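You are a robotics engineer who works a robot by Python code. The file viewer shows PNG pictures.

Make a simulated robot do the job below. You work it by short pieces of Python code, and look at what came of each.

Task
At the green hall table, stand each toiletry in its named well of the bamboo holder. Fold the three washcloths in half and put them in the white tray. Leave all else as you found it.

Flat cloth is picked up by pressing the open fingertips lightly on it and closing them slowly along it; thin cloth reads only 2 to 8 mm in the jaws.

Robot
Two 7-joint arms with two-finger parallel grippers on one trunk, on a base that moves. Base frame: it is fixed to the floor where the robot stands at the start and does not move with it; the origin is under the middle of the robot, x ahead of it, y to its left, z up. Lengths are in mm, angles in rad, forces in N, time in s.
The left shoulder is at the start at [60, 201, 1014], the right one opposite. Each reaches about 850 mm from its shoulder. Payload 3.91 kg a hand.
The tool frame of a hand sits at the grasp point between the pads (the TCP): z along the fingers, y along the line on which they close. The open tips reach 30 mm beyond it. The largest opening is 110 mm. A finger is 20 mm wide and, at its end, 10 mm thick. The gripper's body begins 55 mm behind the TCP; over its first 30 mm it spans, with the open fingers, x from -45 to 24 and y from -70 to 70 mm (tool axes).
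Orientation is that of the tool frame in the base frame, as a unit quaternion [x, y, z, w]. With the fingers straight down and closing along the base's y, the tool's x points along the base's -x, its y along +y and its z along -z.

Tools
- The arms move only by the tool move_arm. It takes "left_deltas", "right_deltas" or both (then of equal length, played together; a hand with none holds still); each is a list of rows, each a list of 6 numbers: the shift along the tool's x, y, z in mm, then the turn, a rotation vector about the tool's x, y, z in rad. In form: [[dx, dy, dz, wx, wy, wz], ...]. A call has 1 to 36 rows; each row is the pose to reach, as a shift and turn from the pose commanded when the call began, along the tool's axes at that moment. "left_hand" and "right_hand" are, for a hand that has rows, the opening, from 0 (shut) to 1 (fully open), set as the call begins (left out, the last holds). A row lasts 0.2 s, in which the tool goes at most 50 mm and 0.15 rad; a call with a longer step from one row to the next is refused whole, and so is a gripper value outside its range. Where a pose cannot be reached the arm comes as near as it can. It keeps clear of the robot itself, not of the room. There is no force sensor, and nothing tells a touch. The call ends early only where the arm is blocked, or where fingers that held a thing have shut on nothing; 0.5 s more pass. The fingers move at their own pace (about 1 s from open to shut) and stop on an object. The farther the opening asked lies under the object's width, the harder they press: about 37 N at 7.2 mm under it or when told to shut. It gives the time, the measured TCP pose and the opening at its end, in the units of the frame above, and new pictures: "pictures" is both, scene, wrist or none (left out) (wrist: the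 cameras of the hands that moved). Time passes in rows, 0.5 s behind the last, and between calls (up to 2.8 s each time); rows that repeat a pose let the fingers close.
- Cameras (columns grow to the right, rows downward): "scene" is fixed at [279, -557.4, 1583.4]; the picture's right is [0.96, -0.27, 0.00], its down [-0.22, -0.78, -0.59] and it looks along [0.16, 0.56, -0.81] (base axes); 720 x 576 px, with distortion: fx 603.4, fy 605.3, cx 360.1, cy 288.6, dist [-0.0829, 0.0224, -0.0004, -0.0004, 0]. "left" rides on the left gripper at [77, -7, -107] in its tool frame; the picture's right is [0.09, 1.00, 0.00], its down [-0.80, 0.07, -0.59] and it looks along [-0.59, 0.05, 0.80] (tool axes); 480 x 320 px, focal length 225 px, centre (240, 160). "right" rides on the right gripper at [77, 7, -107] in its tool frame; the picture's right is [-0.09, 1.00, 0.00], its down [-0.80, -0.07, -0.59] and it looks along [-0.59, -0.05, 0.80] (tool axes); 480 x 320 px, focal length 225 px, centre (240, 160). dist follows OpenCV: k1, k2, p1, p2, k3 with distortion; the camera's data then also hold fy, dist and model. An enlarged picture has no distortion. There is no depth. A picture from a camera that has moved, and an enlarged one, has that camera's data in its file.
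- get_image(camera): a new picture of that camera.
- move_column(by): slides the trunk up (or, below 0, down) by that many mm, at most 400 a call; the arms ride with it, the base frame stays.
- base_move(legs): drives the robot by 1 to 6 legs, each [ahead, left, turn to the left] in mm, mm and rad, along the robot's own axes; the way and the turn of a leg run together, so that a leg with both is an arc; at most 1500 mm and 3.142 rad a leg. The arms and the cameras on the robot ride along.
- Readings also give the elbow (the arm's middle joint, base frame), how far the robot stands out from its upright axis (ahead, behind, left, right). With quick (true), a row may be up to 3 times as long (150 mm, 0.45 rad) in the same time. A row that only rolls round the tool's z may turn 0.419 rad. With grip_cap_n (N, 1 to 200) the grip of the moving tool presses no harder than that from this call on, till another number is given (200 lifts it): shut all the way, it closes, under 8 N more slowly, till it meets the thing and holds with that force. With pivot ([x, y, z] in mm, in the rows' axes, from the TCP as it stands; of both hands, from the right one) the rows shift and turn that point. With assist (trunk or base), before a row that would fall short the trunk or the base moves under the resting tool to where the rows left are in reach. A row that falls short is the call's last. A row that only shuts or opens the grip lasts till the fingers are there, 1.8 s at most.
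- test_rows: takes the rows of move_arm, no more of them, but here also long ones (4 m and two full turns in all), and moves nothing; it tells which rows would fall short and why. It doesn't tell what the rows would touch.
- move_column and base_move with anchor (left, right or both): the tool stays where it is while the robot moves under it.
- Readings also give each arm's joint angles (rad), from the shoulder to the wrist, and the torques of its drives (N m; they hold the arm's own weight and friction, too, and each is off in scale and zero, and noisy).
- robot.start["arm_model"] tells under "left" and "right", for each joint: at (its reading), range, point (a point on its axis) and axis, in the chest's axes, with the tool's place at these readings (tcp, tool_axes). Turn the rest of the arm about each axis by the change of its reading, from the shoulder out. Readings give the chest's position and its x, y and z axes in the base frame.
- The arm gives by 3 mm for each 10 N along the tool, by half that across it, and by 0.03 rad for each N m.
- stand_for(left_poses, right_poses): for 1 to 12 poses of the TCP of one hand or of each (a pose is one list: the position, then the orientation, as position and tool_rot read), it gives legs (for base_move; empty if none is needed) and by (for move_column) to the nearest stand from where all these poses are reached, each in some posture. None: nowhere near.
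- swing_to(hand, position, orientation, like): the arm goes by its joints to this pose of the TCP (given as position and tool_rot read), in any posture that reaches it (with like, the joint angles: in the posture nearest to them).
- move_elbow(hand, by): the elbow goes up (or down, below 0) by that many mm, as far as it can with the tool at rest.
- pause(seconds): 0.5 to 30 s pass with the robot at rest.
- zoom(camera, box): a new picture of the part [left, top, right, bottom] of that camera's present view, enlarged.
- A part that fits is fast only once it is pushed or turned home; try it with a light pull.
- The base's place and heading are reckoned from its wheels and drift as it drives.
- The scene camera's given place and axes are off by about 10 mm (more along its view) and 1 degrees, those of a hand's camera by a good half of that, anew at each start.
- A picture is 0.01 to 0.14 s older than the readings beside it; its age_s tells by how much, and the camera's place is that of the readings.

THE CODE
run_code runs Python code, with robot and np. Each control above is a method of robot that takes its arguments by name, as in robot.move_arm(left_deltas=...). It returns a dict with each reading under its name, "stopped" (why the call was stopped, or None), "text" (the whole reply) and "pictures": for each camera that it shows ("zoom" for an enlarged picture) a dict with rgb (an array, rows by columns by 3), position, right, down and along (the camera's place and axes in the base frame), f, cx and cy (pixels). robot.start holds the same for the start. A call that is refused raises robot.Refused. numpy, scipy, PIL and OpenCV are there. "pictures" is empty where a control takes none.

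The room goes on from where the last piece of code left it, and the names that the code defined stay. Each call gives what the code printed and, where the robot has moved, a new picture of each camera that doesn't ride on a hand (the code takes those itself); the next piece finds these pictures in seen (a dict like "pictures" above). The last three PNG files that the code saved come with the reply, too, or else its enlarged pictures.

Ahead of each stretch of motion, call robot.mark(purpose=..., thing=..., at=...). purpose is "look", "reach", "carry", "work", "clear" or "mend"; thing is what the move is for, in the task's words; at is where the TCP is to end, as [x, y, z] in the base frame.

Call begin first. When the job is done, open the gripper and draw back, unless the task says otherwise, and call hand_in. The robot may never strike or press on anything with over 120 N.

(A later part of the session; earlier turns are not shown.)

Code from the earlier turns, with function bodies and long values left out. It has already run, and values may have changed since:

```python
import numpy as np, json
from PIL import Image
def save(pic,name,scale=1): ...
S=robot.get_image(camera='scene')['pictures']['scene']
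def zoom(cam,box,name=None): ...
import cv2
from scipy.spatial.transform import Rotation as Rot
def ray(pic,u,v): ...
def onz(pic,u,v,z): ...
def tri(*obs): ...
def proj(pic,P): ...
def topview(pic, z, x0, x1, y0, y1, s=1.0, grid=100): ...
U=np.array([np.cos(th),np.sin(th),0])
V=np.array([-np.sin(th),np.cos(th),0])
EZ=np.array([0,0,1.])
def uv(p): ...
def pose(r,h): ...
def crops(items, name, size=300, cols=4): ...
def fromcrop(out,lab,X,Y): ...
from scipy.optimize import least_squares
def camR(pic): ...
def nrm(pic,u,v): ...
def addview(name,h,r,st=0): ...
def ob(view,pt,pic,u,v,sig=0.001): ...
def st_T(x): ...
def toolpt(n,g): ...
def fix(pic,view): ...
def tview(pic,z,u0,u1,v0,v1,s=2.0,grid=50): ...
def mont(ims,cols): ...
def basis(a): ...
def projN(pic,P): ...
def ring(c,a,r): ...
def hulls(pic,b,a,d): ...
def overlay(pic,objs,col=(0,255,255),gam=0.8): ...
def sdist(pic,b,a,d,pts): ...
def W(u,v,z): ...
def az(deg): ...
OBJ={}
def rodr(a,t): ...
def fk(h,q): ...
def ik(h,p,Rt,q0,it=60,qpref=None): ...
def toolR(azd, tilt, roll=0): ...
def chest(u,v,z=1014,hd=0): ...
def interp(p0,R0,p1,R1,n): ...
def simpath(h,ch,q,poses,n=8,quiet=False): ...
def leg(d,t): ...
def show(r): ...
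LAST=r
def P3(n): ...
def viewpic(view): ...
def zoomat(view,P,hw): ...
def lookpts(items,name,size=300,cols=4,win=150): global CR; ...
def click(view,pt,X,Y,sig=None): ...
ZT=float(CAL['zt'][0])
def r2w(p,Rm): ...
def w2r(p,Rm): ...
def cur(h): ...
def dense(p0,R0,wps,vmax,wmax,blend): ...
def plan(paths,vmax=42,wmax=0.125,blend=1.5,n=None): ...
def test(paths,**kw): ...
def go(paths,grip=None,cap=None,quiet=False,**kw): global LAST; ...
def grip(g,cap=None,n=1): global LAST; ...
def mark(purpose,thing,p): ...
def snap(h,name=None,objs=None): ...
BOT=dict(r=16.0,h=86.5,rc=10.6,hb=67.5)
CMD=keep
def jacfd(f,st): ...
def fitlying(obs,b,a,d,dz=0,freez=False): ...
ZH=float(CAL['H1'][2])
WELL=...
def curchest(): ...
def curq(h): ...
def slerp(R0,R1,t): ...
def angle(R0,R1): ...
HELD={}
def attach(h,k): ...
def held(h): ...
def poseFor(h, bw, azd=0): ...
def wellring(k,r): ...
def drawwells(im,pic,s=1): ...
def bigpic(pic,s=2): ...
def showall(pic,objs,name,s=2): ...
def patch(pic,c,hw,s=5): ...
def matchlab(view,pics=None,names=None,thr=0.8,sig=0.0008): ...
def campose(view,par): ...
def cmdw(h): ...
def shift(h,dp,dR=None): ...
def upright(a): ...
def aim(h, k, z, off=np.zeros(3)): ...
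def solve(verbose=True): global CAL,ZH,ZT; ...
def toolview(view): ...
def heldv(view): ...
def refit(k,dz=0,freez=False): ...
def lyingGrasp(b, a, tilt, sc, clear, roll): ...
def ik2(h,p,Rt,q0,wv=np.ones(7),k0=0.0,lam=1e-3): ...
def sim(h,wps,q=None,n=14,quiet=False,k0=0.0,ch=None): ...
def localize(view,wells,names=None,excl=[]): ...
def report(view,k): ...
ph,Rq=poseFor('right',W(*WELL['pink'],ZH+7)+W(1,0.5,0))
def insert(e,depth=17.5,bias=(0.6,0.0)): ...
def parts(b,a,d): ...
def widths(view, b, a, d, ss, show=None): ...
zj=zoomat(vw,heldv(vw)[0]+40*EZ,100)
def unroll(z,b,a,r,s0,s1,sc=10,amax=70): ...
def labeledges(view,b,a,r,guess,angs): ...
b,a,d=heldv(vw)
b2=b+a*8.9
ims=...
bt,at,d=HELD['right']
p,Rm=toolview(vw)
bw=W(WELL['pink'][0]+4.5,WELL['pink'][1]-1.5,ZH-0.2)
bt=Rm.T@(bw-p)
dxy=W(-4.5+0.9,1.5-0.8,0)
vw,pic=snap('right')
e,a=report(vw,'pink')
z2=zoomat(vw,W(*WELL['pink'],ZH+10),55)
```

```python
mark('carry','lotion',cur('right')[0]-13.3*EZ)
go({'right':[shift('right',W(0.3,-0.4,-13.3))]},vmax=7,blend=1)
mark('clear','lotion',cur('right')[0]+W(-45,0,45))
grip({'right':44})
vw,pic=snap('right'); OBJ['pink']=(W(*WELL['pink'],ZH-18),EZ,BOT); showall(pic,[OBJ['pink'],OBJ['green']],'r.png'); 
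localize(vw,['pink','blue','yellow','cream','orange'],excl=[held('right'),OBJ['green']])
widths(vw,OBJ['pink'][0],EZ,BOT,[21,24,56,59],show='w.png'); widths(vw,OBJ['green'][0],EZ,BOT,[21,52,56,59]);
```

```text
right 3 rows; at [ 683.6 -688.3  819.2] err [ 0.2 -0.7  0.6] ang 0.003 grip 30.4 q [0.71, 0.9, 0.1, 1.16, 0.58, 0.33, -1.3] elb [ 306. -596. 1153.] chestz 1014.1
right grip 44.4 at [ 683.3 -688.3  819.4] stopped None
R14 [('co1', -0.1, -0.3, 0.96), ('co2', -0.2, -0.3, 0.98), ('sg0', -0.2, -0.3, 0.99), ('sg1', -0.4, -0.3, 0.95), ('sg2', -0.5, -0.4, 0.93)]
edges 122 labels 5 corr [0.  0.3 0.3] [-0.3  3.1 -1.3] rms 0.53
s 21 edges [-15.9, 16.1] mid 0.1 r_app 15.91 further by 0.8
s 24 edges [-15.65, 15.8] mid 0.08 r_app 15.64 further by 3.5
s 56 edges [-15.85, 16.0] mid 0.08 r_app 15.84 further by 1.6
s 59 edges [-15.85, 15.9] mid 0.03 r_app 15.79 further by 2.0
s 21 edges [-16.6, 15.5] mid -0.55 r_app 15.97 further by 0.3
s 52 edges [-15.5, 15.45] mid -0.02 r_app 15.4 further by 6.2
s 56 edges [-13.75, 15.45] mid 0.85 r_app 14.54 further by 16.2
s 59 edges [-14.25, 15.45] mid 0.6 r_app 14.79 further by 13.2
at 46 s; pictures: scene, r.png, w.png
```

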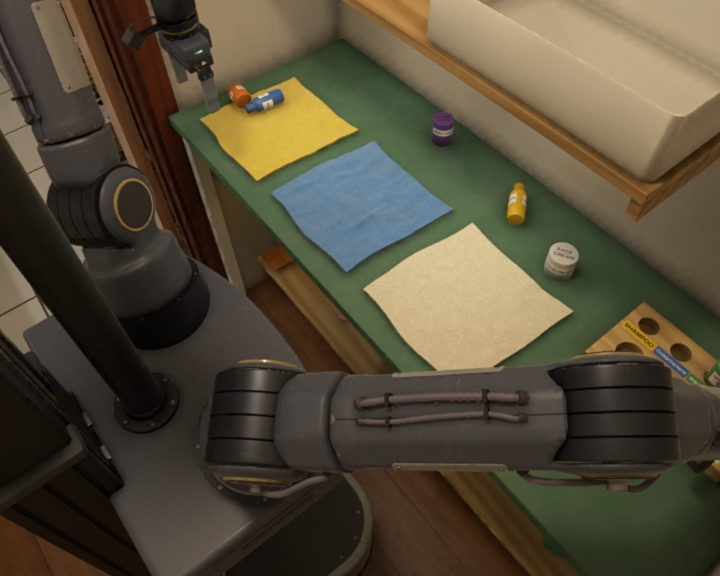

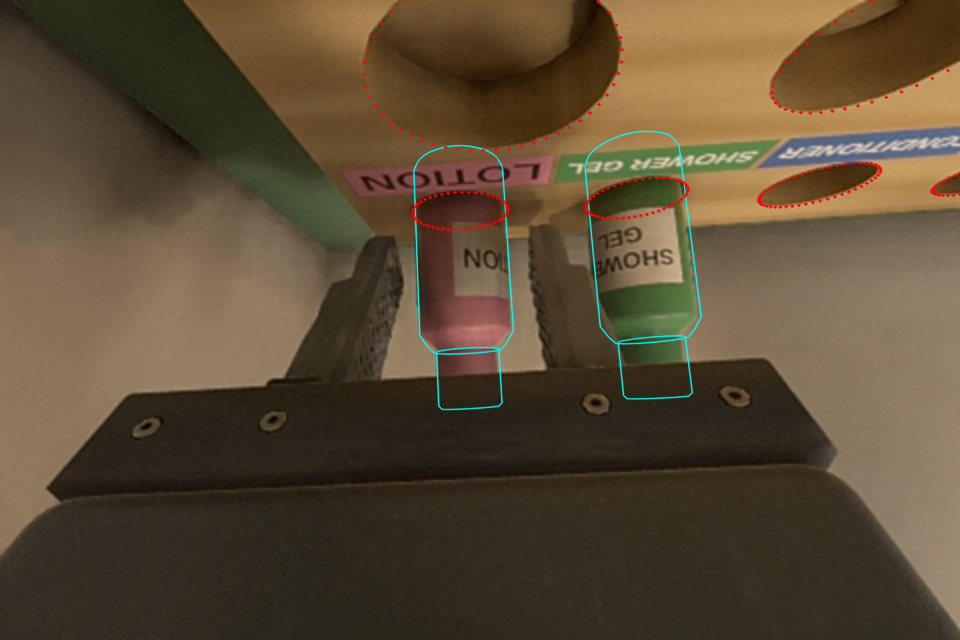

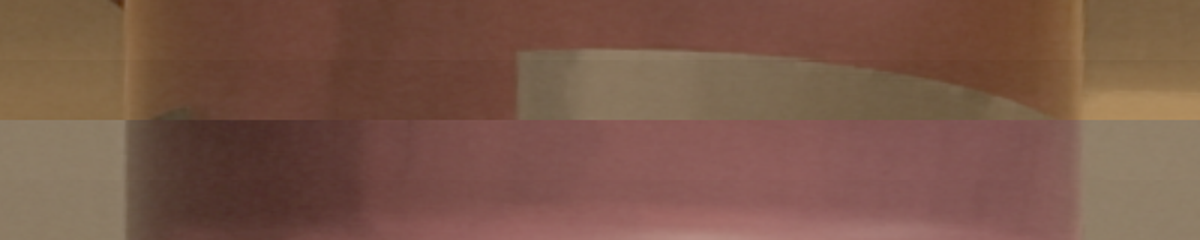

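```python
del HELD['right']
def handboxes(g):
    B=[]
    for s in(1,-1):
        y=lambda a,b: sorted((s*(g/2+a),s*(g/2+b)))
        B.append(([-10,10],y(0,10),[5,30])); B.append(([-10,10],y(0,17),[-45,5])); B.append(([-16,16],y(-2,20),[-58,-42]))
    B.append(([-45,24],[-60,60],[-100,-55])); B.append(([-45,45],[-45,45],[-165,-100])); B.append(([-58,58],[-62,62],[-262,-150]))
    B.append(([55,102],[-26,26],[-135,-92])); B.append(([20,80],[-14,14],[-140,-110]))
    return [np.array(b,float) for b in B]
def boxpts(B,st=9):
    P=[]
    for b in B:
        g=[np.linspace(lo,hi,max(2,int((hi-lo)/st)+1)) for lo,hi in b]; X=np.stack(np.meshgrid(*g,indexing='ij'),-1)
        m=np.zeros(X.shape[:3],bool); m[[0,-1]]=1;m[:,[0,-1]]=1;m[:,:,[0,-1]]=1; P.append(X[m])
    return np.vstack(P)
def boxdist(P,B): return min(np.linalg.norm(np.maximum(0,np.maximum(b[:,0]-P,P-b[:,1])),axis=1).min() for b in B)
def handgap(pl,Rl,gl,pr,Rr,gr): return boxdist((boxpts(handboxes(gl))@Rl.T+pl-pr)@Rr,handboxes(gr))
def handpts(p,Rm,g): return np.array([uv(q) for q in boxpts(handboxes(g),20)@Rm.T+p])
def roomgap(p,Rm,g):
    P=handpts(p,Rm,g); sh=np.array([[575,840],[-445,600],[1070,1300]],float)
    return dict(table=round(P[:,2].min()-ZT,1),left=round(505-P[:,1].max()),right=round(P[:,1].min()+784),back=round(835-P[:,0].max()),shelf=round(boxdist(P,[sh])))
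def rightGrasp(b,a,f,sc,dd,tilt=45):
    t=np.radians(tilt); z=-a*np.cos(t)+f*np.sin(t); y=np.cross(a,f); x=np.cross(y,z); return b+sc*a-dd*z,np.stack([x,y,z],1)
OBJ['blue']=(W(583,383,ZT+3+16),az(177),BOT)
b,a,d=OBJ['blue']; pl,Rl=lyingGrasp(b,a,0,12,8,0); print(uv(pl),roomgap(pl,Rl,60))
qLpick=sim('left',[(pl+60*EZ,Rl),(pl,Rl),(pl+70*EZ,Rl)])[-1][0]
bt=Rl.T@(b-pl); at=Rl.T@a; print(bt,at)
p0,R0=cmdw('right'); qRback=sim('right',[(p0-60*R0[:,2],R0)])[-1][0]
res=[]
for lean in (30,45,60):
  for yaw in (-20,0,20,40):
    for pitch in (-20,0,20):
      for pos in [(480,-170,900),(520,-230,880)]:
        Rh=rodr(EZ,np.radians(yaw))@rodr(V,np.radians(pitch))@rodr(U,np.radians(lean))
        ah,wh,fh=Rh@EZ,Rh@V,Rh@U; bh=W(*pos)
        Rl2=np.stack([ah,np.cross(-wh,ah),-wh],1); pl2=bh-Rl2@bt
        pr,Rr=rightGrasp(bh,ah,fh,48,15)
        oL=sim('left',[(pl2,Rl2)],q=qLpick,n=8,quiet=True)[-1]; oR=sim('right',[(pr,Rr)],q=qRback,n=8,quiet=True)[-1]
        res.append((round(angle(Rl,Rl2)+2*angle(R0,Rr)),lean,yaw,pitch,pos,round(oL[1]+oR[1]),round(oL[2],2),round(oR[2],2),uv(oL[3][3]).round().tolist(),uv(oR[3][3]).round().tolist(),round(oL[0][5],2),round(oR[0][5],2)))
print('gap',handgap(pl2,Rl2,32,pr,Rr,56))
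for r_ in sorted([x for x in res if x[5]<3 and min(x[6],x[7])>0.35],key=lambda x:x[0])[:25]: print([x if not isinstance(x,np.floating) else float(x) for x in r_])
```

```text
[571.  383.6 790.3] {'table': np.float64(8.0), 'left': 56, 'right': 1103, 'back': 203, 'shelf': 18}
left tcp [571.  383.6 850.3] err 0 q [0.56, 0.86, -0.02, 0.92, -0.3, 1.18, -0.54] mg 0.83 elb [ 316.4  247.7 1173.8] (v 190..248 z>1174) wr [ 570.9  383.6 1055.3]
left tcp [571.  383.6 790.3] err 0 q [0.59, 0.96, -0.02, 0.93, -0.31, 1.07, -0.54] mg 0.89 elb [ 328.7  255.1 1144.1] (v 248..255 z>1144) wr [570.9 383.6 995.3]
left tcp [571.  383.6 860.3] err 0 q [0.55, 0.85, -0.02, 0.91, -0.3, 1.2, -0.54] mg 0.81 elb [ 314.4  246.4 1178. ] (v 246..255 z>1147) wr [ 570.9  383.6 1065.3]
[-12.   0.  19.] [1. 0. 0.]
right tcp [ 640.9 -687.6  861. ] err 0 q [0.77, 0.73, 0.14, 1.34, 0.59, 0.32, -1.33] mg 1.31 elb [ 269.2 -592.1 1197.8] (v -594..-592 z>1157) wr [ 495.7 -687.7 1005.6]
gap 14.698484809834909
[188, 30, -20, 20, (480, -170, 900), 0, 0.67, 0.49, [367.0, 95.0, 1215.0], [132.0, -235.0, 1327.0], 1.34, 0.31]
[188, 30, -20, 20, (520, -230, 880), 0, 0.68, 0.53, [399.0, 55.0, 1173.0], [202.0, -316.0, 1335.0], 1.33, 0.16]
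[189, 30, 0, 20, (480, -170, 900), 0, 0.92, 0.54, [336.0, 128.0, 1241.0], [192.0, -357.0, 1341.0], 1.0, 0.24]
[189, 30, 0, 20, (520, -230, 880), 0, 1.06, 0.61, [375.0, 93.0, 1205.0], [231.0, -400.0, 1326.0], 0.94, 0.26]
[195, 30, 20, 0, (480, -170, 900), 0, 0.53, 0.38, [299.0, 199.0, 1238.0], [257.0, -558.0, 1243.0], 0.29, -0.28]
[195, 30, 20, 0, (520, -230, 880), 0, 0.71, 0.49, [362.0, 198.0, 1162.0], [244.0, -565.0, 1244.0], 0.01, -0.03]
[204, 45, -20, 20, (520, -230, 880), 0, 0.65, 0.4, [387.0, 21.0, 1192.0], [247.0, -531.0, 1269.0], 1.35, -0.4]
[208, 45, 0, 20, (480, -170, 900), 0, 0.98, 0.44, [328.0, 90.0, 1260.0], [227.0, -467.0, 1311.0], 1.02, 0.01]
[208, 45, 0, 20, (520, -230, 880), 0, 0.99, 0.55, [365.0, 49.0, 1225.0], [242.0, -487.0, 1296.0], 1.01, 0.16]
[210, 30, 20, 20, (480, -170, 900), 0, 0.66, 0.65, [309.0, 158.0, 1254.0], [229.0, -409.0, 1325.0], 0.63, 0.41]
[210, 30, 20, 20, (520, -230, 880), 0, 0.85, 0.75, [356.0, 131.0, 1217.0], [256.0, -435.0, 1307.0], 0.52, 0.48]
[217, 45, 20, 0, (480, -170, 900), 0, 0.61, 0.4, [276.0, 125.0, 1291.0], [265.0, -631.0, 1139.0], 0.3, -0.28]
[217, 45, 20, 0, (520, -230, 880), 0, 0.8, 0.55, [324.0, 80.0, 1265.0], [248.0, -589.0, 1218.0], 0.25, 0.22]
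[223, 45, 20, -20, (520, -230, 880), 0, 0.64, 0.45, [341.0, 116.0, 1240.0], [204.0, -683.0, 994.0], -0.27, -0.14]
[226, 45, 20, 20, (480, -170, 900), 0, 0.79, 0.62, [299.0, 110.0, 1279.0], [248.0, -461.0, 1304.0], 0.69, 0.41]
[226, 45, 20, 20, (520, -230, 880), 0, 0.98, 0.75, [342.0, 70.0, 1250.0], [269.0, -479.0, 1285.0], 0.65, 0.54]
[229, 60, 0, 20, (520, -230, 880), 0, 0.87, 0.49, [358.0, 4.0, 1231.0], [246.0, -575.0, 1235.0], 1.14, 0.11]
[239, 30, 40, 0, (480, -170, 900), 0, 0.36, 0.56, [335.0, 285.0, 1036.0], [253.0, -512.0, 1278.0], -0.76, 0.32]
[239, 30, 40, 0, (520, -230, 880), 0, 0.56, 0.71, [384.0, 226.0, 1003.0], [264.0, -528.0, 1261.0], -0.81, 0.48]
[242, 60, 20, 0, (480, -170, 900), 0, 0.73, 0.44, [259.0, 58.0, 1313.0], [261.0, -624.0, 1158.0], 0.47, 0.16]
[242, 60, 20, 0, (520, -230, 880), 0, 0.95, 0.62, [297.0, 4.0, 1287.0], [262.0, -601.0, 1192.0], 0.48, 0.47]
[244, 30, 40, -20, (520, -230, 880), 0, 0.5, 0.58, [400.0, 197.0, 994.0], [246.0, -632.0, 1159.0], -1.08, 0.33]
[247, 60, 20, 20, (480, -170, 900), 0, 0.94, 0.58, [298.0, 62.0, 1288.0], [265.0, -505.0, 1275.0], 0.86, 0.45]
[247, 60, 20, 20, (520, -230, 880), 0, 0.97, 0.75, [336.0, 17.0, 1256.0], [280.0, -517.0, 1257.0], 0.86, 0.62]
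[248, 30, 40, 20, (480, -170, 900), 0, 0.45, 0.81, [296.0, 177.0, 1255.0], [262.0, -425.0, 1306.0], 0.39, 0.65]
at 46 s; pictures: none, as the robot has not moved
```

```python
def hoframe(lean,yaw,pitch):
    Rh=rodr(EZ,np.radians(yaw))@rodr(V,np.radians(pitch))@rodr(U,np.radians(lean)); return Rh@EZ,Rh@V,Rh@U
ah,wh,fh=hoframe(45,15,20); bh=W(490,-215,880)
Rl2=np.stack([ah,np.cross(-wh,ah),-wh],1); pl2=bh-Rl2@bt
pr,Rr=rightGrasp(bh,ah,fh,48,15)
print('L',uv(pl2),uv(Rl2[:,2]).round(2),roomgap(pl2,Rl2,56)); print('R',uv(pr),uv(Rr[:,2]).round(2),roomgap(pr,Rr,56))
wl=[(W(520,384,842),Rl),(pl,Rl),(W(500,375,845),Rl),(pl2,Rl2)]
sim('left',wl)
wr=[(p0-60*R0[:,2],R0),(pr-70*Rr[:,2],Rr),(pr,Rr)]
sim('right',wr)
rowsL=plan({'left':wl},vmax=100,wmax=0.3,n=20)[0]['left']; rowsR=plan({'right':wr[:2]},vmax=100,wmax=0.3,n=20)[0]['right']
rowsR2=plan({'right':[(pr-s*Rr[:,2],Rr) for s in (70,)]},n=1)[0]['right']
def row(h,p,Rm):
    p,Rm=w2r(p,Rm); p0,R0=CMD[h]; return [float(x) for x in np.r_[R0.T@(p-p0),Rot.from_matrix(R0.T@Rm).as_rotvec()]]
ex=[row('right',pr-s*Rr[:,2],Rr) for s in (50,30,15,0)]
t=robot.test_rows(left_deltas=rowsL+[rowsL[-1]]*4,right_deltas=rowsR+ex); print(t['text'])
```

```text
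L [ 496.  -208.3  900.6] [-0.1 -0.8 -0.7] {'table': np.float64(108.8), 'left': 467, 'right': 538, 'back': 245, 'shelf': 0}
R [ 504.8 -253.9  922.6] [ 0.3  0.6 -0.7] {'table': np.float64(121.4), 'left': 710, 'right': 308, 'back': 304, 'shelf': 65}
left tcp [520. 384. 842.] err 0 q [0.61, 0.74, -0.03, 1.17, -0.3, 1.04, -0.57] mg 0.97 elb [ 285.4  251.7 1204.5] (v 189..252 z>1205) wr [ 519.9  384.  1047. ]
left tcp [571.  383.6 790.3] err 0 q [0.58, 0.96, -0.03, 0.93, -0.3, 1.07, -0.54] mg 0.89 elb [ 329.2  254.3 1144.4] (v 252..255 z>1144) wr [570.8 383.6 995.3]
left tcp [500. 375. 845.] err 0 q [0.61, 0.68, -0.04, 1.28, -0.3, 0.99, -0.56] mg 1.01 elb [ 271.6  248.2 1220.6] (v 248..254 z>1151) wr [ 499.9  375.  1050. ]
left tcp [ 496.  -208.3  900.6] err 0 q [-0.22, 0.78, 0.04, 1.75, 0.76, 0.7, 1.61] mg 0.91 elb [ 331.9   78.3 1258.2] (v 78..232 z>1230) wr [ 506.3  -55.5 1036.9]
right tcp [ 640.9 -687.6  861. ] err 0 q [0.77, 0.73, 0.14, 1.34, 0.59, 0.32, -1.33] mg 1.31 elb [ 269.2 -592.1 1197.8] (v -594..-592 z>1157) wr [ 495.7 -687.7 1005.6]
right tcp [ 480.5 -296.7  972.4] err 0 q [0.16, 0.22, 0.09, 2.09, 0.66, 0.58, -0.46] mg 0.56 elb [ 179.5 -484.4 1319.8] (v -581..-484 z>1216) wr [ 409.3 -421.9 1118.3]
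right tcp [ 504.8 -253.9  922.6] err 0 q [0.15, 0.43, 0.18, 2.07, 0.78, 0.37, -0.58] mg 0.59 elb [ 246.7 -485.2 1294.7] (v -485..-485 z>1295) wr [ 433.6 -379.2 1068.5]
every row is in reach
at 46 s; pictures: scene
```

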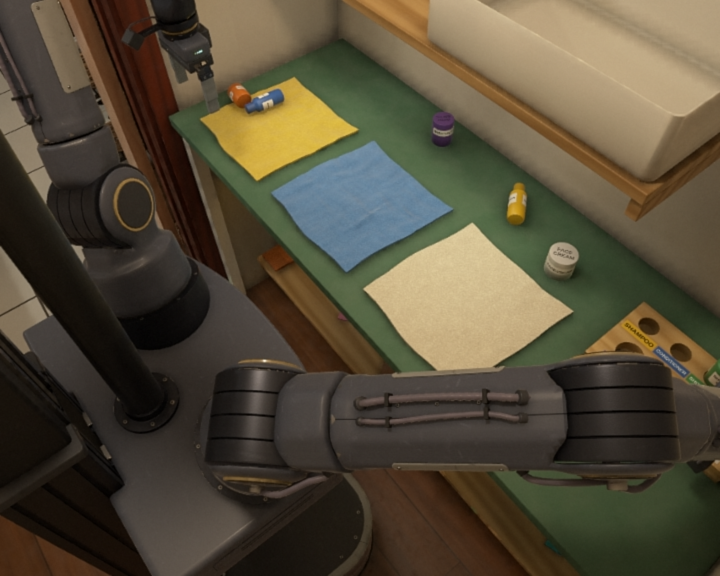

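```python
bh=W(450,-215,852); pl2=bh-Rl2@bt; pr,Rr=rightGrasp(bh,ah,fh,48,15)
print(roomgap(pl2,Rl2,56),roomgap(pr,Rr,56),roomgap(W(520,384,838),Rl,60))
wr=[(p0-60*R0[:,2],R0,0.45),(pr-85*Rr[:,2],Rr)]; sim('right',wr+[(pr,Rr)])
wl=[(W(470,375,865),Rl),(W(520,384,838),Rl,0.6)]
mark('reach','conditioner',pl)
go({'right':wr,'left':wl},grip={'left':62})
vw,pic=snap('left'); showall(pic,[OBJ['blue'],OBJ['orange']],'l.png')
zb=zoomat(vw,W(535,410,770),120); showall(zb,[],'z1.png',2.5)
zs=zoomat('S',W(535,410,770),40); save(zs,'z2.png')
```

```text
{'table': np.float64(80.8), 'left': 467, 'right': 538, 'back': 285, 'shelf': 26} {'table': np.float64(93.4), 'left': 710, 'right': 308, 'back': 344, 'shelf': 106} {'table': np.float64(55.7), 'left': 56, 'right': 1103, 'back': 254, 'shelf': 0}
right tcp [ 640.9 -687.6  861. ] err 0 q [0.77, 0.73, 0.14, 1.34, 0.59, 0.32, -1.33] mg 1.31 elb [ 269.2 -592.1 1197.8] (v -594..-592 z>1157) wr [ 495.7 -687.7 1005.6]
right tcp [ 435.3 -305.8  955.1] err 0 q [0.3, 0.14, 0.17, 2.25, 0.74, 0.54, -0.62] mg 0.41 elb [ 153.  -488.9 1323.2] (v -582..-489 z>1216) wr [ 364.1 -431.1 1100.9]
right tcp [ 464.8 -253.9  894.6] err 0 q [0.33, 0.45, 0.34, 2.22, 1.0, 0.24, -0.87] mg 0.43 elb [ 246.4 -508.8 1283.1] (v -509..-490 z>1283) wr [ 393.6 -379.2 1040.4]
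right 16 rows; at [ 435.  -306.5  955.2] err [-0.3 -0.7  0.1] ang 0.006 grip 44.4 q [0.3, 0.13, 0.16, 2.25, 0.74, 0.55, -0.62] elb [ 148.2 -490.2 1324. ] chestz 1013.5
left 16 rows; at [519.6 382.7 839. ] err [-0.4 -1.3  1. ] ang 0.004 grip 62.2 q [0.6, 0.74, -0.05, 1.19, -0.29, 1.03, -0.56] elb [ 285.3  247.1 1206. ] chestz 1013.5
at 50 s; pictures: scene, l.png, z1.png, z2.png
```

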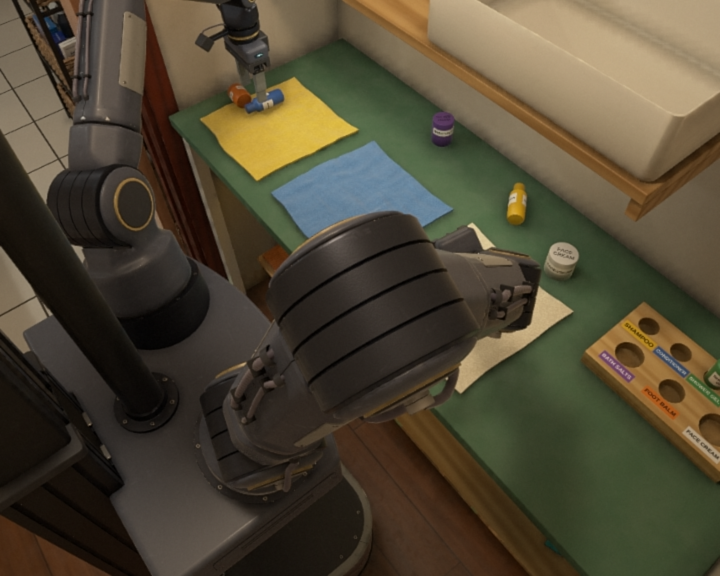

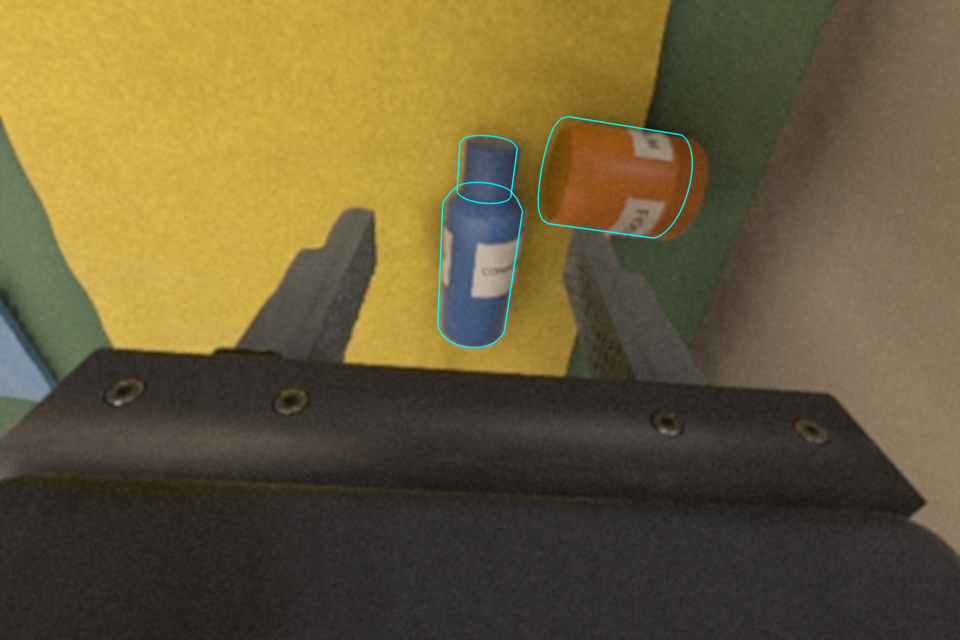

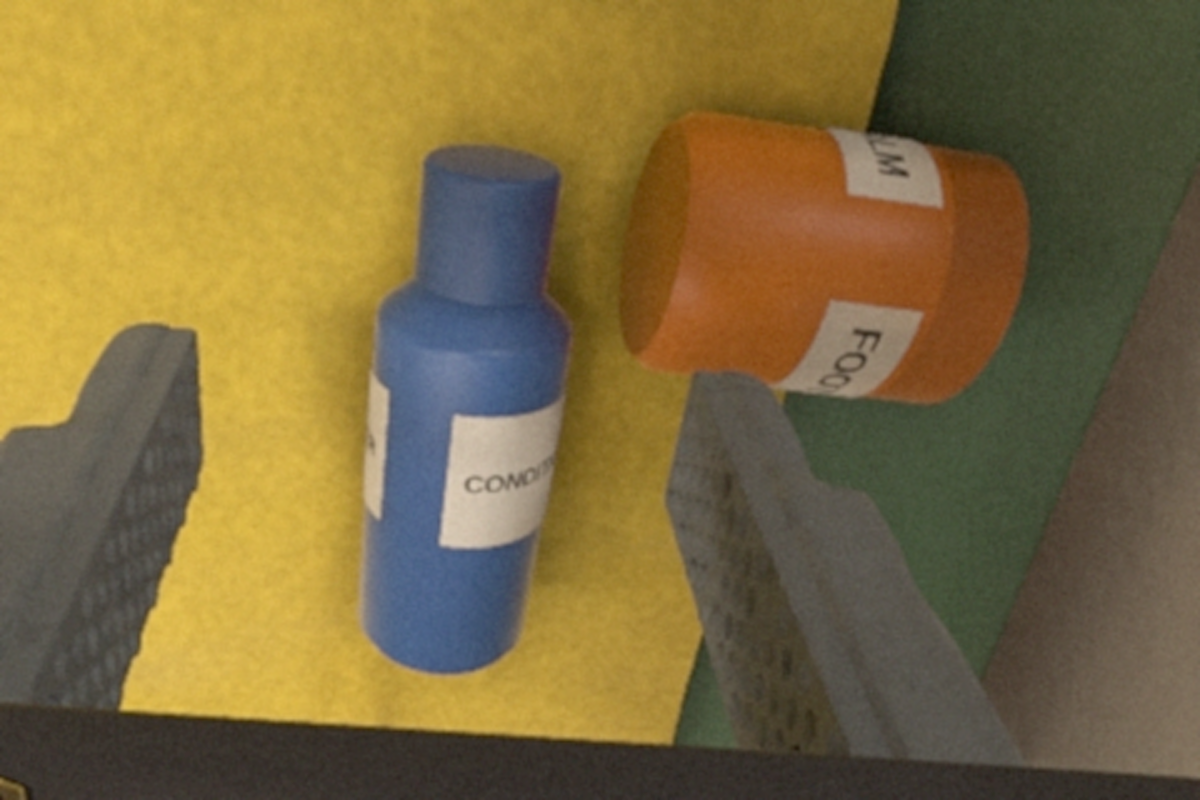

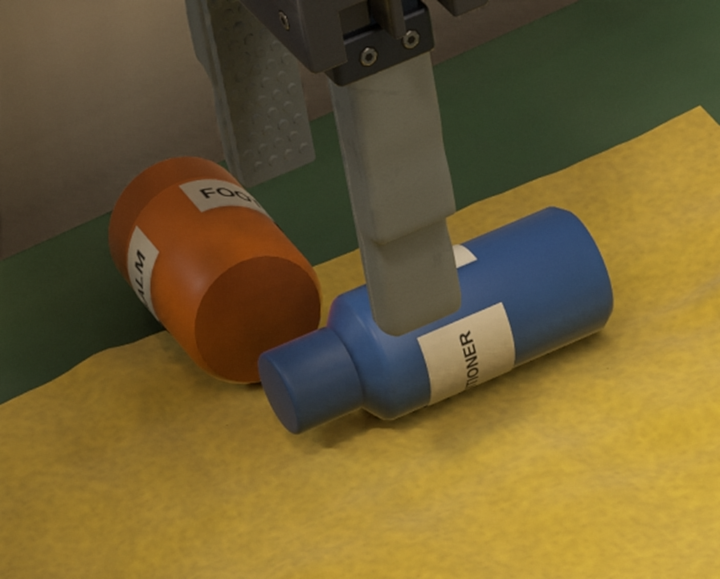

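```python
def un(pts,s): return (np.array(pts,float)+.5)/s-.5
def fitfree(obs,b,a,d,free=()):
    keys=list(free); x0=[b@U,b@V,b[2],np.degrees(np.arctan2(a@V,a@U)),np.degrees(np.arcsin(a[2]))]+[d[k] for k in keys]
    def mk(x):
        dd=dict(d); dd.update(zip(keys,x[5:])); return W(*x[:3]),az(x[3])*np.cos(np.radians(x[4]))+EZ*np.sin(np.radians(x[4])),dd
    def f(x): return np.concatenate([sdist(pic,*mk(x),pts)*np.linalg.norm(pic['position']-b)/pic['f'] for pic,pts in obs])
    s=least_squares(f,x0,jac=jacfd(f,[.05]*len(x0))); print('fit',s.x.round(2).tolist(),'rms mm',np.sqrt(np.mean(s.fun**2)).round(2)); return mk(s.x)
pb=un([(490,145),(425,165),(560,172),(418,260),(550,270),(377,320),(572,330),(367,480),(362,600),(548,500),(527,600),(440,672),(385,655),(495,660)],2.5)
po=un([(700,112),(655,155),(623,270),(640,358),(680,373),(800,124),(930,147),(1000,158),(1029,230),(1005,330),(945,400),(880,400)],2.5)
OBJ['blue']=fitfree([(zb,pb)]+refit('blue'),*OBJ['blue'][:2],dict(BOT,r=15.9),free=('h',))
OBJ['orange']=fitfree([(zb,po)]+refit('orange'),*OBJ['orange'][:2],dict(r=19,h=50),free=('h','r'))
showall(zb,[OBJ['blue'],OBJ['orange']],'z1.png',2);
```

```text
fit [584.42, 383.97, 770.1, 176.13, -0.1, 87.36] rms mm 0.42
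fit [506.65, 414.96, 773.47, 82.41, -3.24, 48.93, 19.04] rms mm 0.3
at 50 s; pictures: z1.png
```

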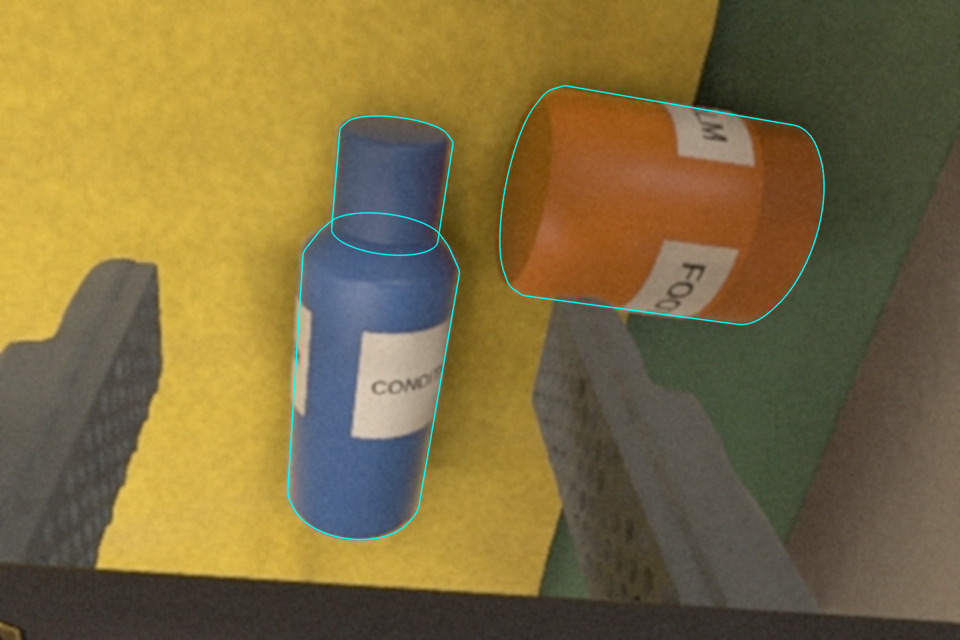

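```python
ZT=750.6; BOT['h']=87.4
b,a,d=OBJ['blue']; a=a*[1,1,0]; a/=np.linalg.norm(a); OBJ['blue']=(b,a,BOT)
pl,Rl=lyingGrasp(b,a,0,13,9,0); print(uv(pl))
mark('reach','conditioner',pl)
go({'left':[(pl+W(-12,0,22),Rl),(pl,Rl,0.8)]},vmax=20,grip={'left':56})
grip({'left':0},cap=16)
attach('left','blue')
vw,pic=snap('left'); showall(zoomat(vw,b+40*a,120),[held('left')],'z1.png');
```

```text
[571.4 384.9 789.6]
left 6 rows; at [570.8 384.3 790.4] err [-0.6 -0.5  0.8] ang 0.005 grip 56.2 q [0.58, 0.95, -0.04, 0.94, -0.29, 1.06, -0.56] elb [ 327.7  250.5 1148. ] chestz 1013.5
left grip 30.4 at [570.8 384.1 790.6] stopped None
in hand [-13.6   0.   20.5] [1.0, 0.0, 0.003]
at 54 s; pictures: scene, z1.png
```

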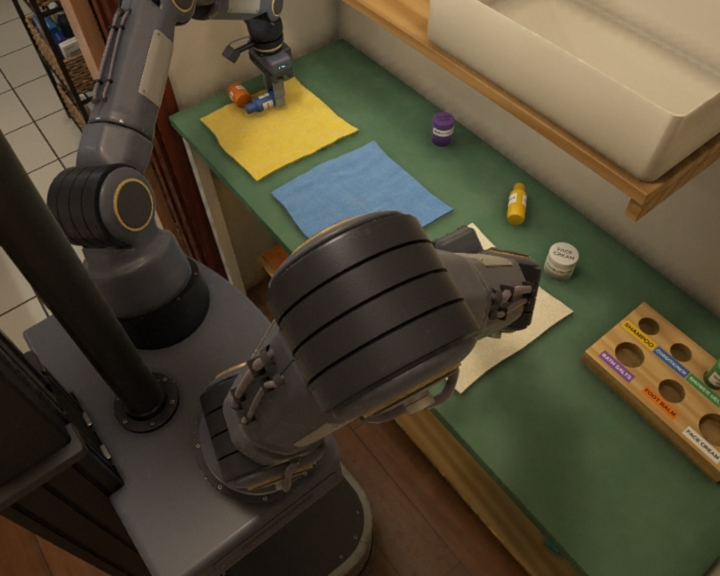

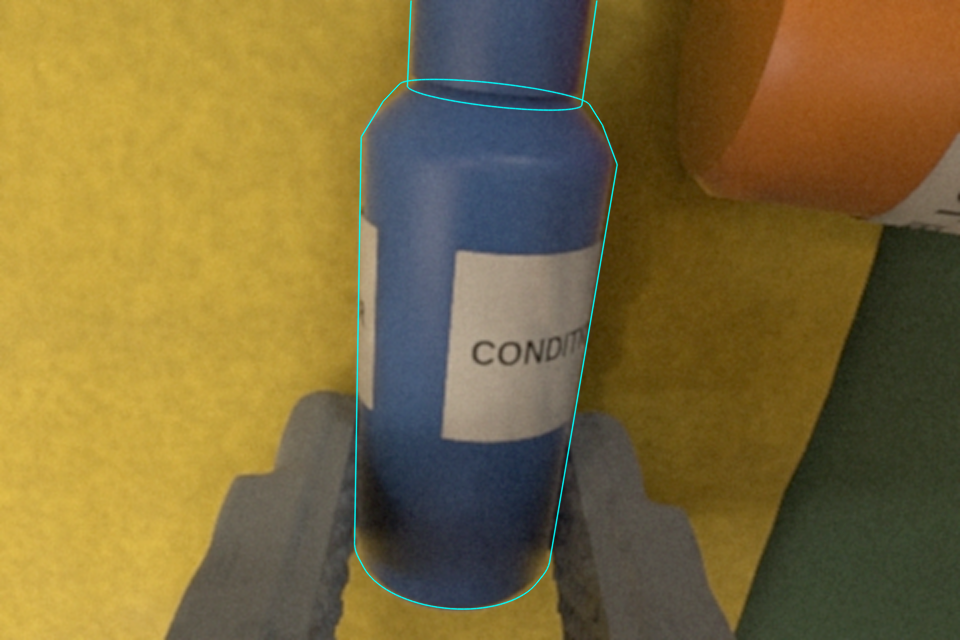

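```python
def leftHO(bh,ah,wh):
    bt,at,d=HELD['left']; wt=np.cross(at,[0,1.,0]); wt*=-np.sign(wt[2])
    A=np.stack([at,wt,np.cross(at,wt)],1); B=np.stack([ah,wh,np.cross(ah,wh)],1); Rm=B@A.T; return bh-Rm@bt,Rm
pl2,Rl2=leftHO(bh,ah,wh); p0,R0=cmdw('left')
wl=[(p0+W(-4,-14,26),R0,0.5),(W(495,280,845),slerp(R0,Rl2,0.15)),(pl2+W(0,40,5),Rl2),(pl2,Rl2,0.6)]
sim('left',wl)
mark('carry','conditioner',pl2)
go({'left':wl,'right':[cmdw('right')]},grip={'right':64})
vwl,picl=snap('left'); showall(picl,[held('left')],'l.png')
vwr,picr=snap('right'); showall(picr,[held('left')],'r.png');
```

```text
left tcp [567.4 370.9 815.6] err 0 q [0.55, 0.89, -0.05, 1.0, -0.29, 1.08, -0.54] mg 0.93 elb [ 321.9  246.8 1167.7] (v 247..254 z>1148) wr [ 567.4  370.9 1020.6]
left tcp [495. 280. 845.] err 0 q [0.41, 0.65, -0.12, 1.43, -0.25, 1.06, -0.15] mg 0.95 elb [ 287.   214.2 1237.7] (v 214..244 z>1174) wr [ 519.7  298.  1047.7]
left tcp [ 456.7 -168.1  879.6] err 0 q [-0.12, 0.72, 0.05, 1.93, 0.83, 0.65, 1.43] mg 0.72 elb [ 320.4  107.7 1262.1] (v 108..204 z>1241) wr [ 466.8  -15.  1015.6]
left tcp [ 456.7 -208.1  874.6] err 0 q [-0.19, 0.78, 0.09, 1.9, 0.87, 0.58, 1.46] mg 0.75 elb [ 333.7   86.6 1254.6] (v 87..106 z>1255) wr [ 466.8  -55.  1010.6]
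left 23 rows; at [ 456.6 -208.9  875.1] err [-0.  -0.7  0.5] ang 0.004 grip 30.4 q [-0.18, 0.78, 0.09, 1.9, 0.86, 0.58, 1.46] elb [ 332.5   83.5 1255. ] chestz 1013.5
right 23 rows; at [ 434.4 -306.7  955.2] err [-0.9 -0.9  0.1] ang 0.004 grip 64.4 q [0.3, 0.13, 0.16, 2.25, 0.74, 0.55, -0.62] elb [ 147.2 -489.8 1324. ] chestz 1013.5
at 59 s; pictures: scene, l.png, r.png
```

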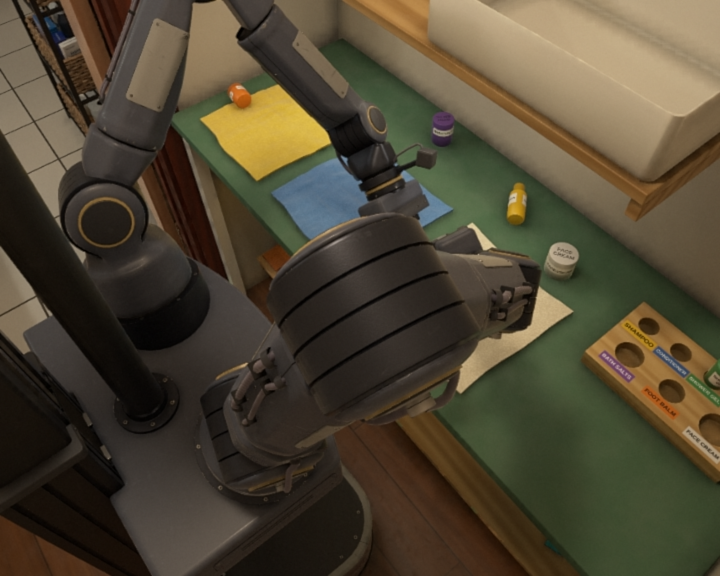

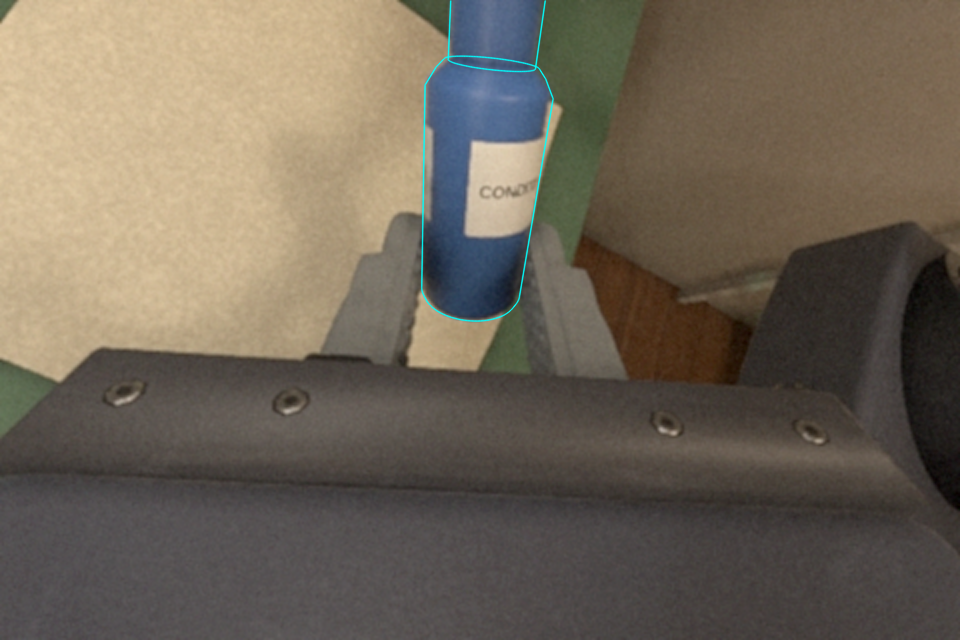

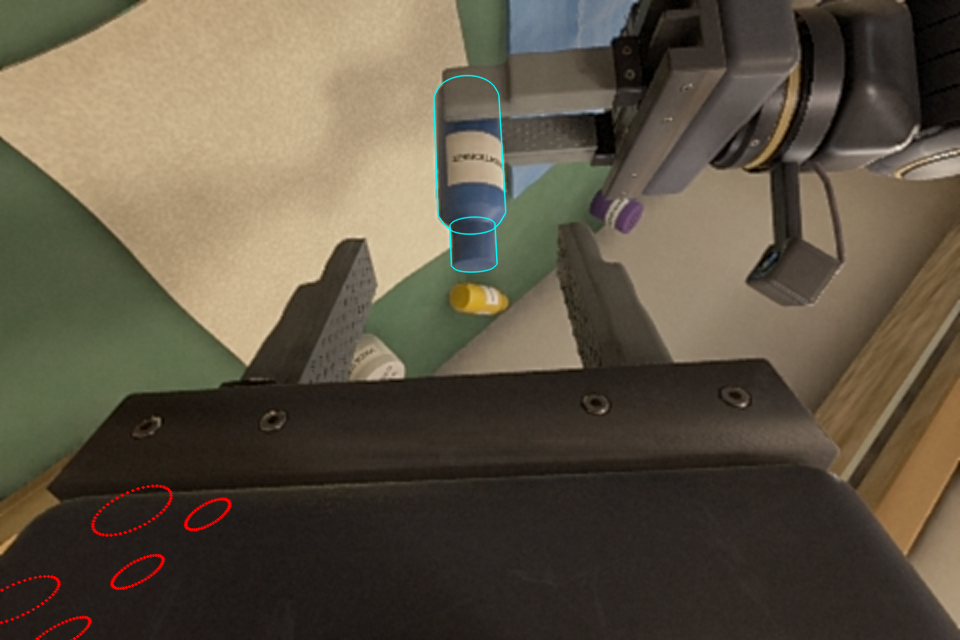

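```python
zsh=fix(zoom('right',[360,120,480,320]),vwr); save(zsh,'z1.png',2)
b,a,d=held('left'); f=fh-a*(fh@a); f/=np.linalg.norm(f)
pr,Rr=rightGrasp(b,a,f,49,15)
pm,Rm=cur('right'); pc,Rc=cmdw('right'); corr=pc-pm
mark('reach','conditioner',pr)
go({'right':[(pr+corr*0.7,Rr)]},vmax=20,grip={'right':58})
vwl,picl=snap('left'); showall(picl,[held('left')],'l.png')
vwr,picr=snap('right'); showall(zoomat(vwr,b+40*a,110),[held('left')],'r.png')
p,Rm=cur('right'); print('in right hand',Rm.T@(held('left')[0]+49*held('left')[1]-p),(Rm.T@held('left')[1]).round(3).tolist())
```

```text
right 6 rows; at [ 465.7 -255.4  895. ] err [ 0.1 -0.6 -0.6] ang 0.005 grip 57.6 q [0.34, 0.44, 0.34, 2.22, 1.01, 0.25, -0.88] elb [ 241.9 -511.9 1284. ] chestz 1013.5
in right hand [ 0.5  0.4 14.3] [-0.705, -0.001, -0.709]
at 61 s; pictures: scene, z1.png, l.png, r.png
```

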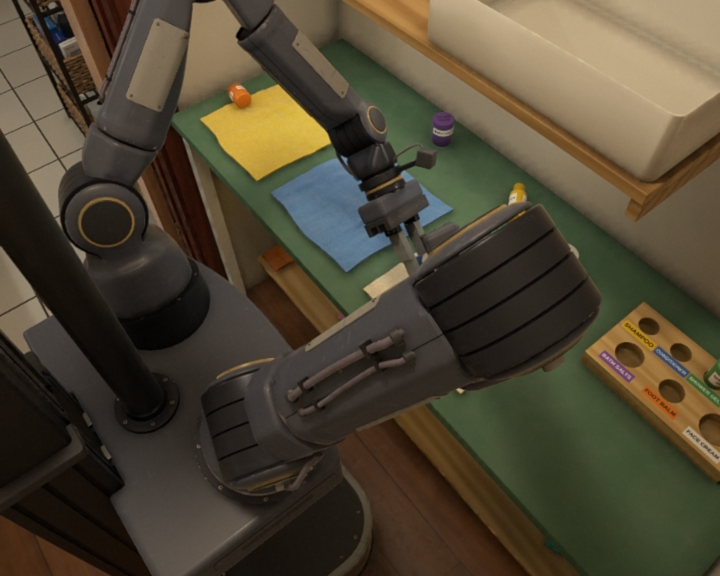

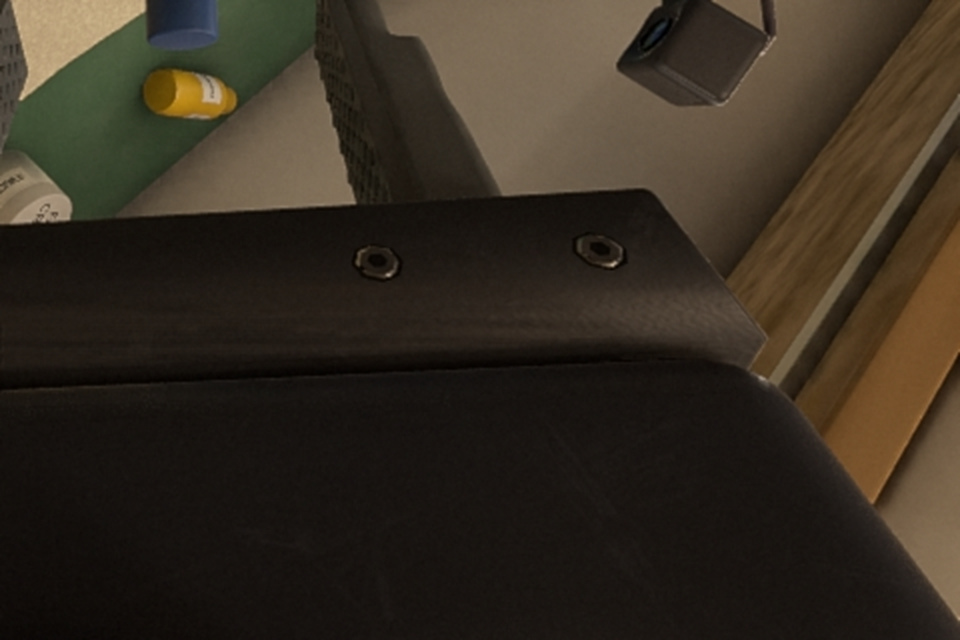

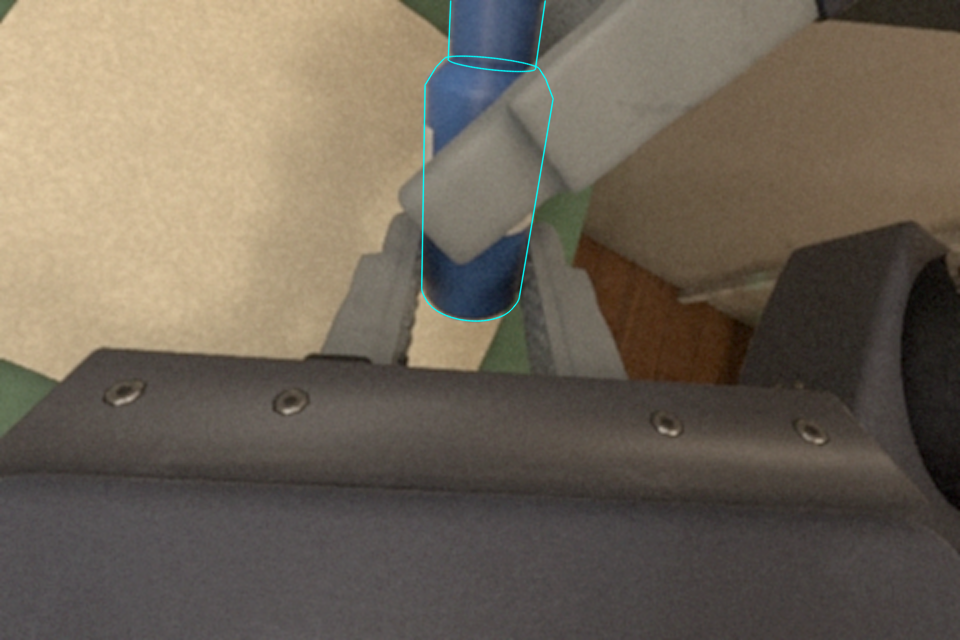

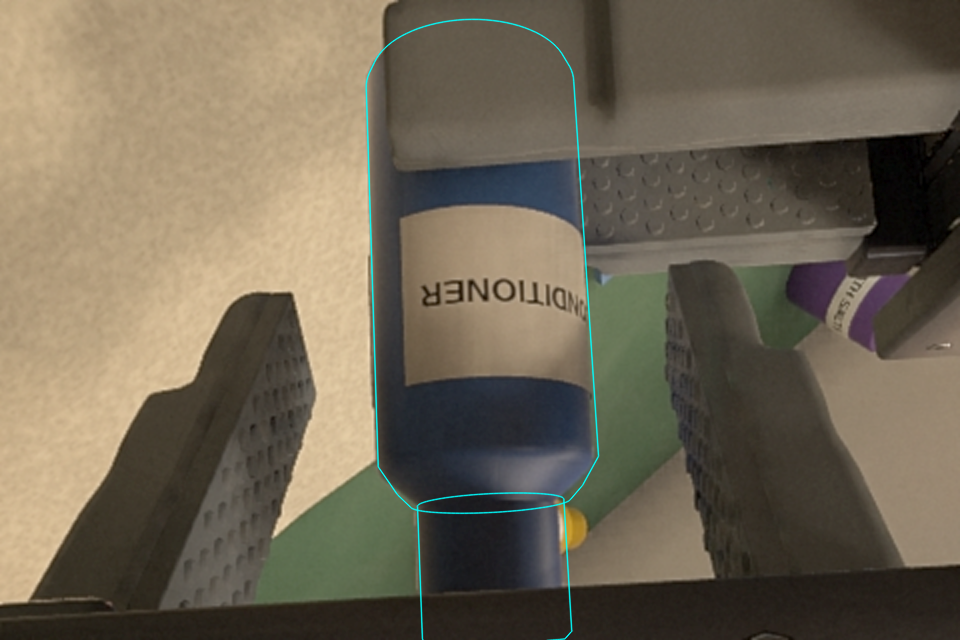

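```python
grip({'right':0},cap=14)
vwl,picl=snap('left'); vwr,picr=snap('right')
def drawfinger(im,pic,h,view,col=(255,0,255)):
    p,Rm=toolview(view); g=LAST[h+'_grip_width']
    for s in(1,-1):
        for yy,z0,z1 in((g/2,-40,30),(g/2+10,5,30)):
            P=np.array([[-10,s*yy,z0],[-10,s*yy,z1],[10,s*yy,z1],[10,s*yy,z0]])@Rm.T+p
            if ((P-pic['position'])@pic['along']).min()>5: cv2.polylines(im,[np.round(projN(pic,P)*16).astype(np.int32)],False,col,1,cv2.LINE_AA,4)
    return im
b,a,d=held('left')
zl=zoomat(vwl,b+45*a,100); big=bigpic(zl,2.5); Image.fromarray(drawfinger(overlay(big,[held('left')]),big,'right',vwr)).save('z1.png')
zr=zoomat(vwr,b+35*a,110); big=bigpic(zr,2.5); Image.fromarray(drawfinger(overlay(big,[held('left')]),big,'left',vwl)).save('z2.png')
widths(vwr,b,a,BOT,[26,28,56,59],show='w.png')
# shelf front edge: lines along v seen by the scene and the right camera
def line_uz(pic,pts):
    out=[]
    for q in pts:
        o,dd=ray(pic,*q); out.append((uv(o),uv(dd)))
    return out
def meet(A,B):
    (o1,d1),(o2,d2)=A,B; t=np.linalg.solve(np.array([[d1[0],-d2[0]],[d1[2],-d2[2]]]),np.array([o2[0]-o1[0],o2[2]-o1[2]])); return o1+t[0]*d1
Sf=fix(S,'S')
for qs,qr in [((650,187),(875/2,502/2)),((648,196),(822/2,433/2)),((650,187),(958/2,355/2))]: print(meet(line_uz(Sf,[qs])[0],line_uz(zsh,[qr])[0]))
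```

```text
right grip 31.2 at [ 465.4 -255.5  895.8] stopped None
s 26 edges [-15.7, 16.15] mid 0.23 r_app 15.83 further by 1.6
s 28 edges [-15.7, 16.45] mid 0.38 r_app 15.97 further by 0.2
s 56 edges [-15.75, 16.1] mid 0.18 r_app 15.83 further by 1.6
s 59 edges [-15.75, 17.55] mid 0.9 r_app 16.54 further by -4.6
[ 583.  -443.2 1123.2]
[ 587.6 -444.2 1106.8]
[ 583.2 -443.1 1123. ]
at 64 s; pictures: scene, z1.png, z2.png, w.png
```

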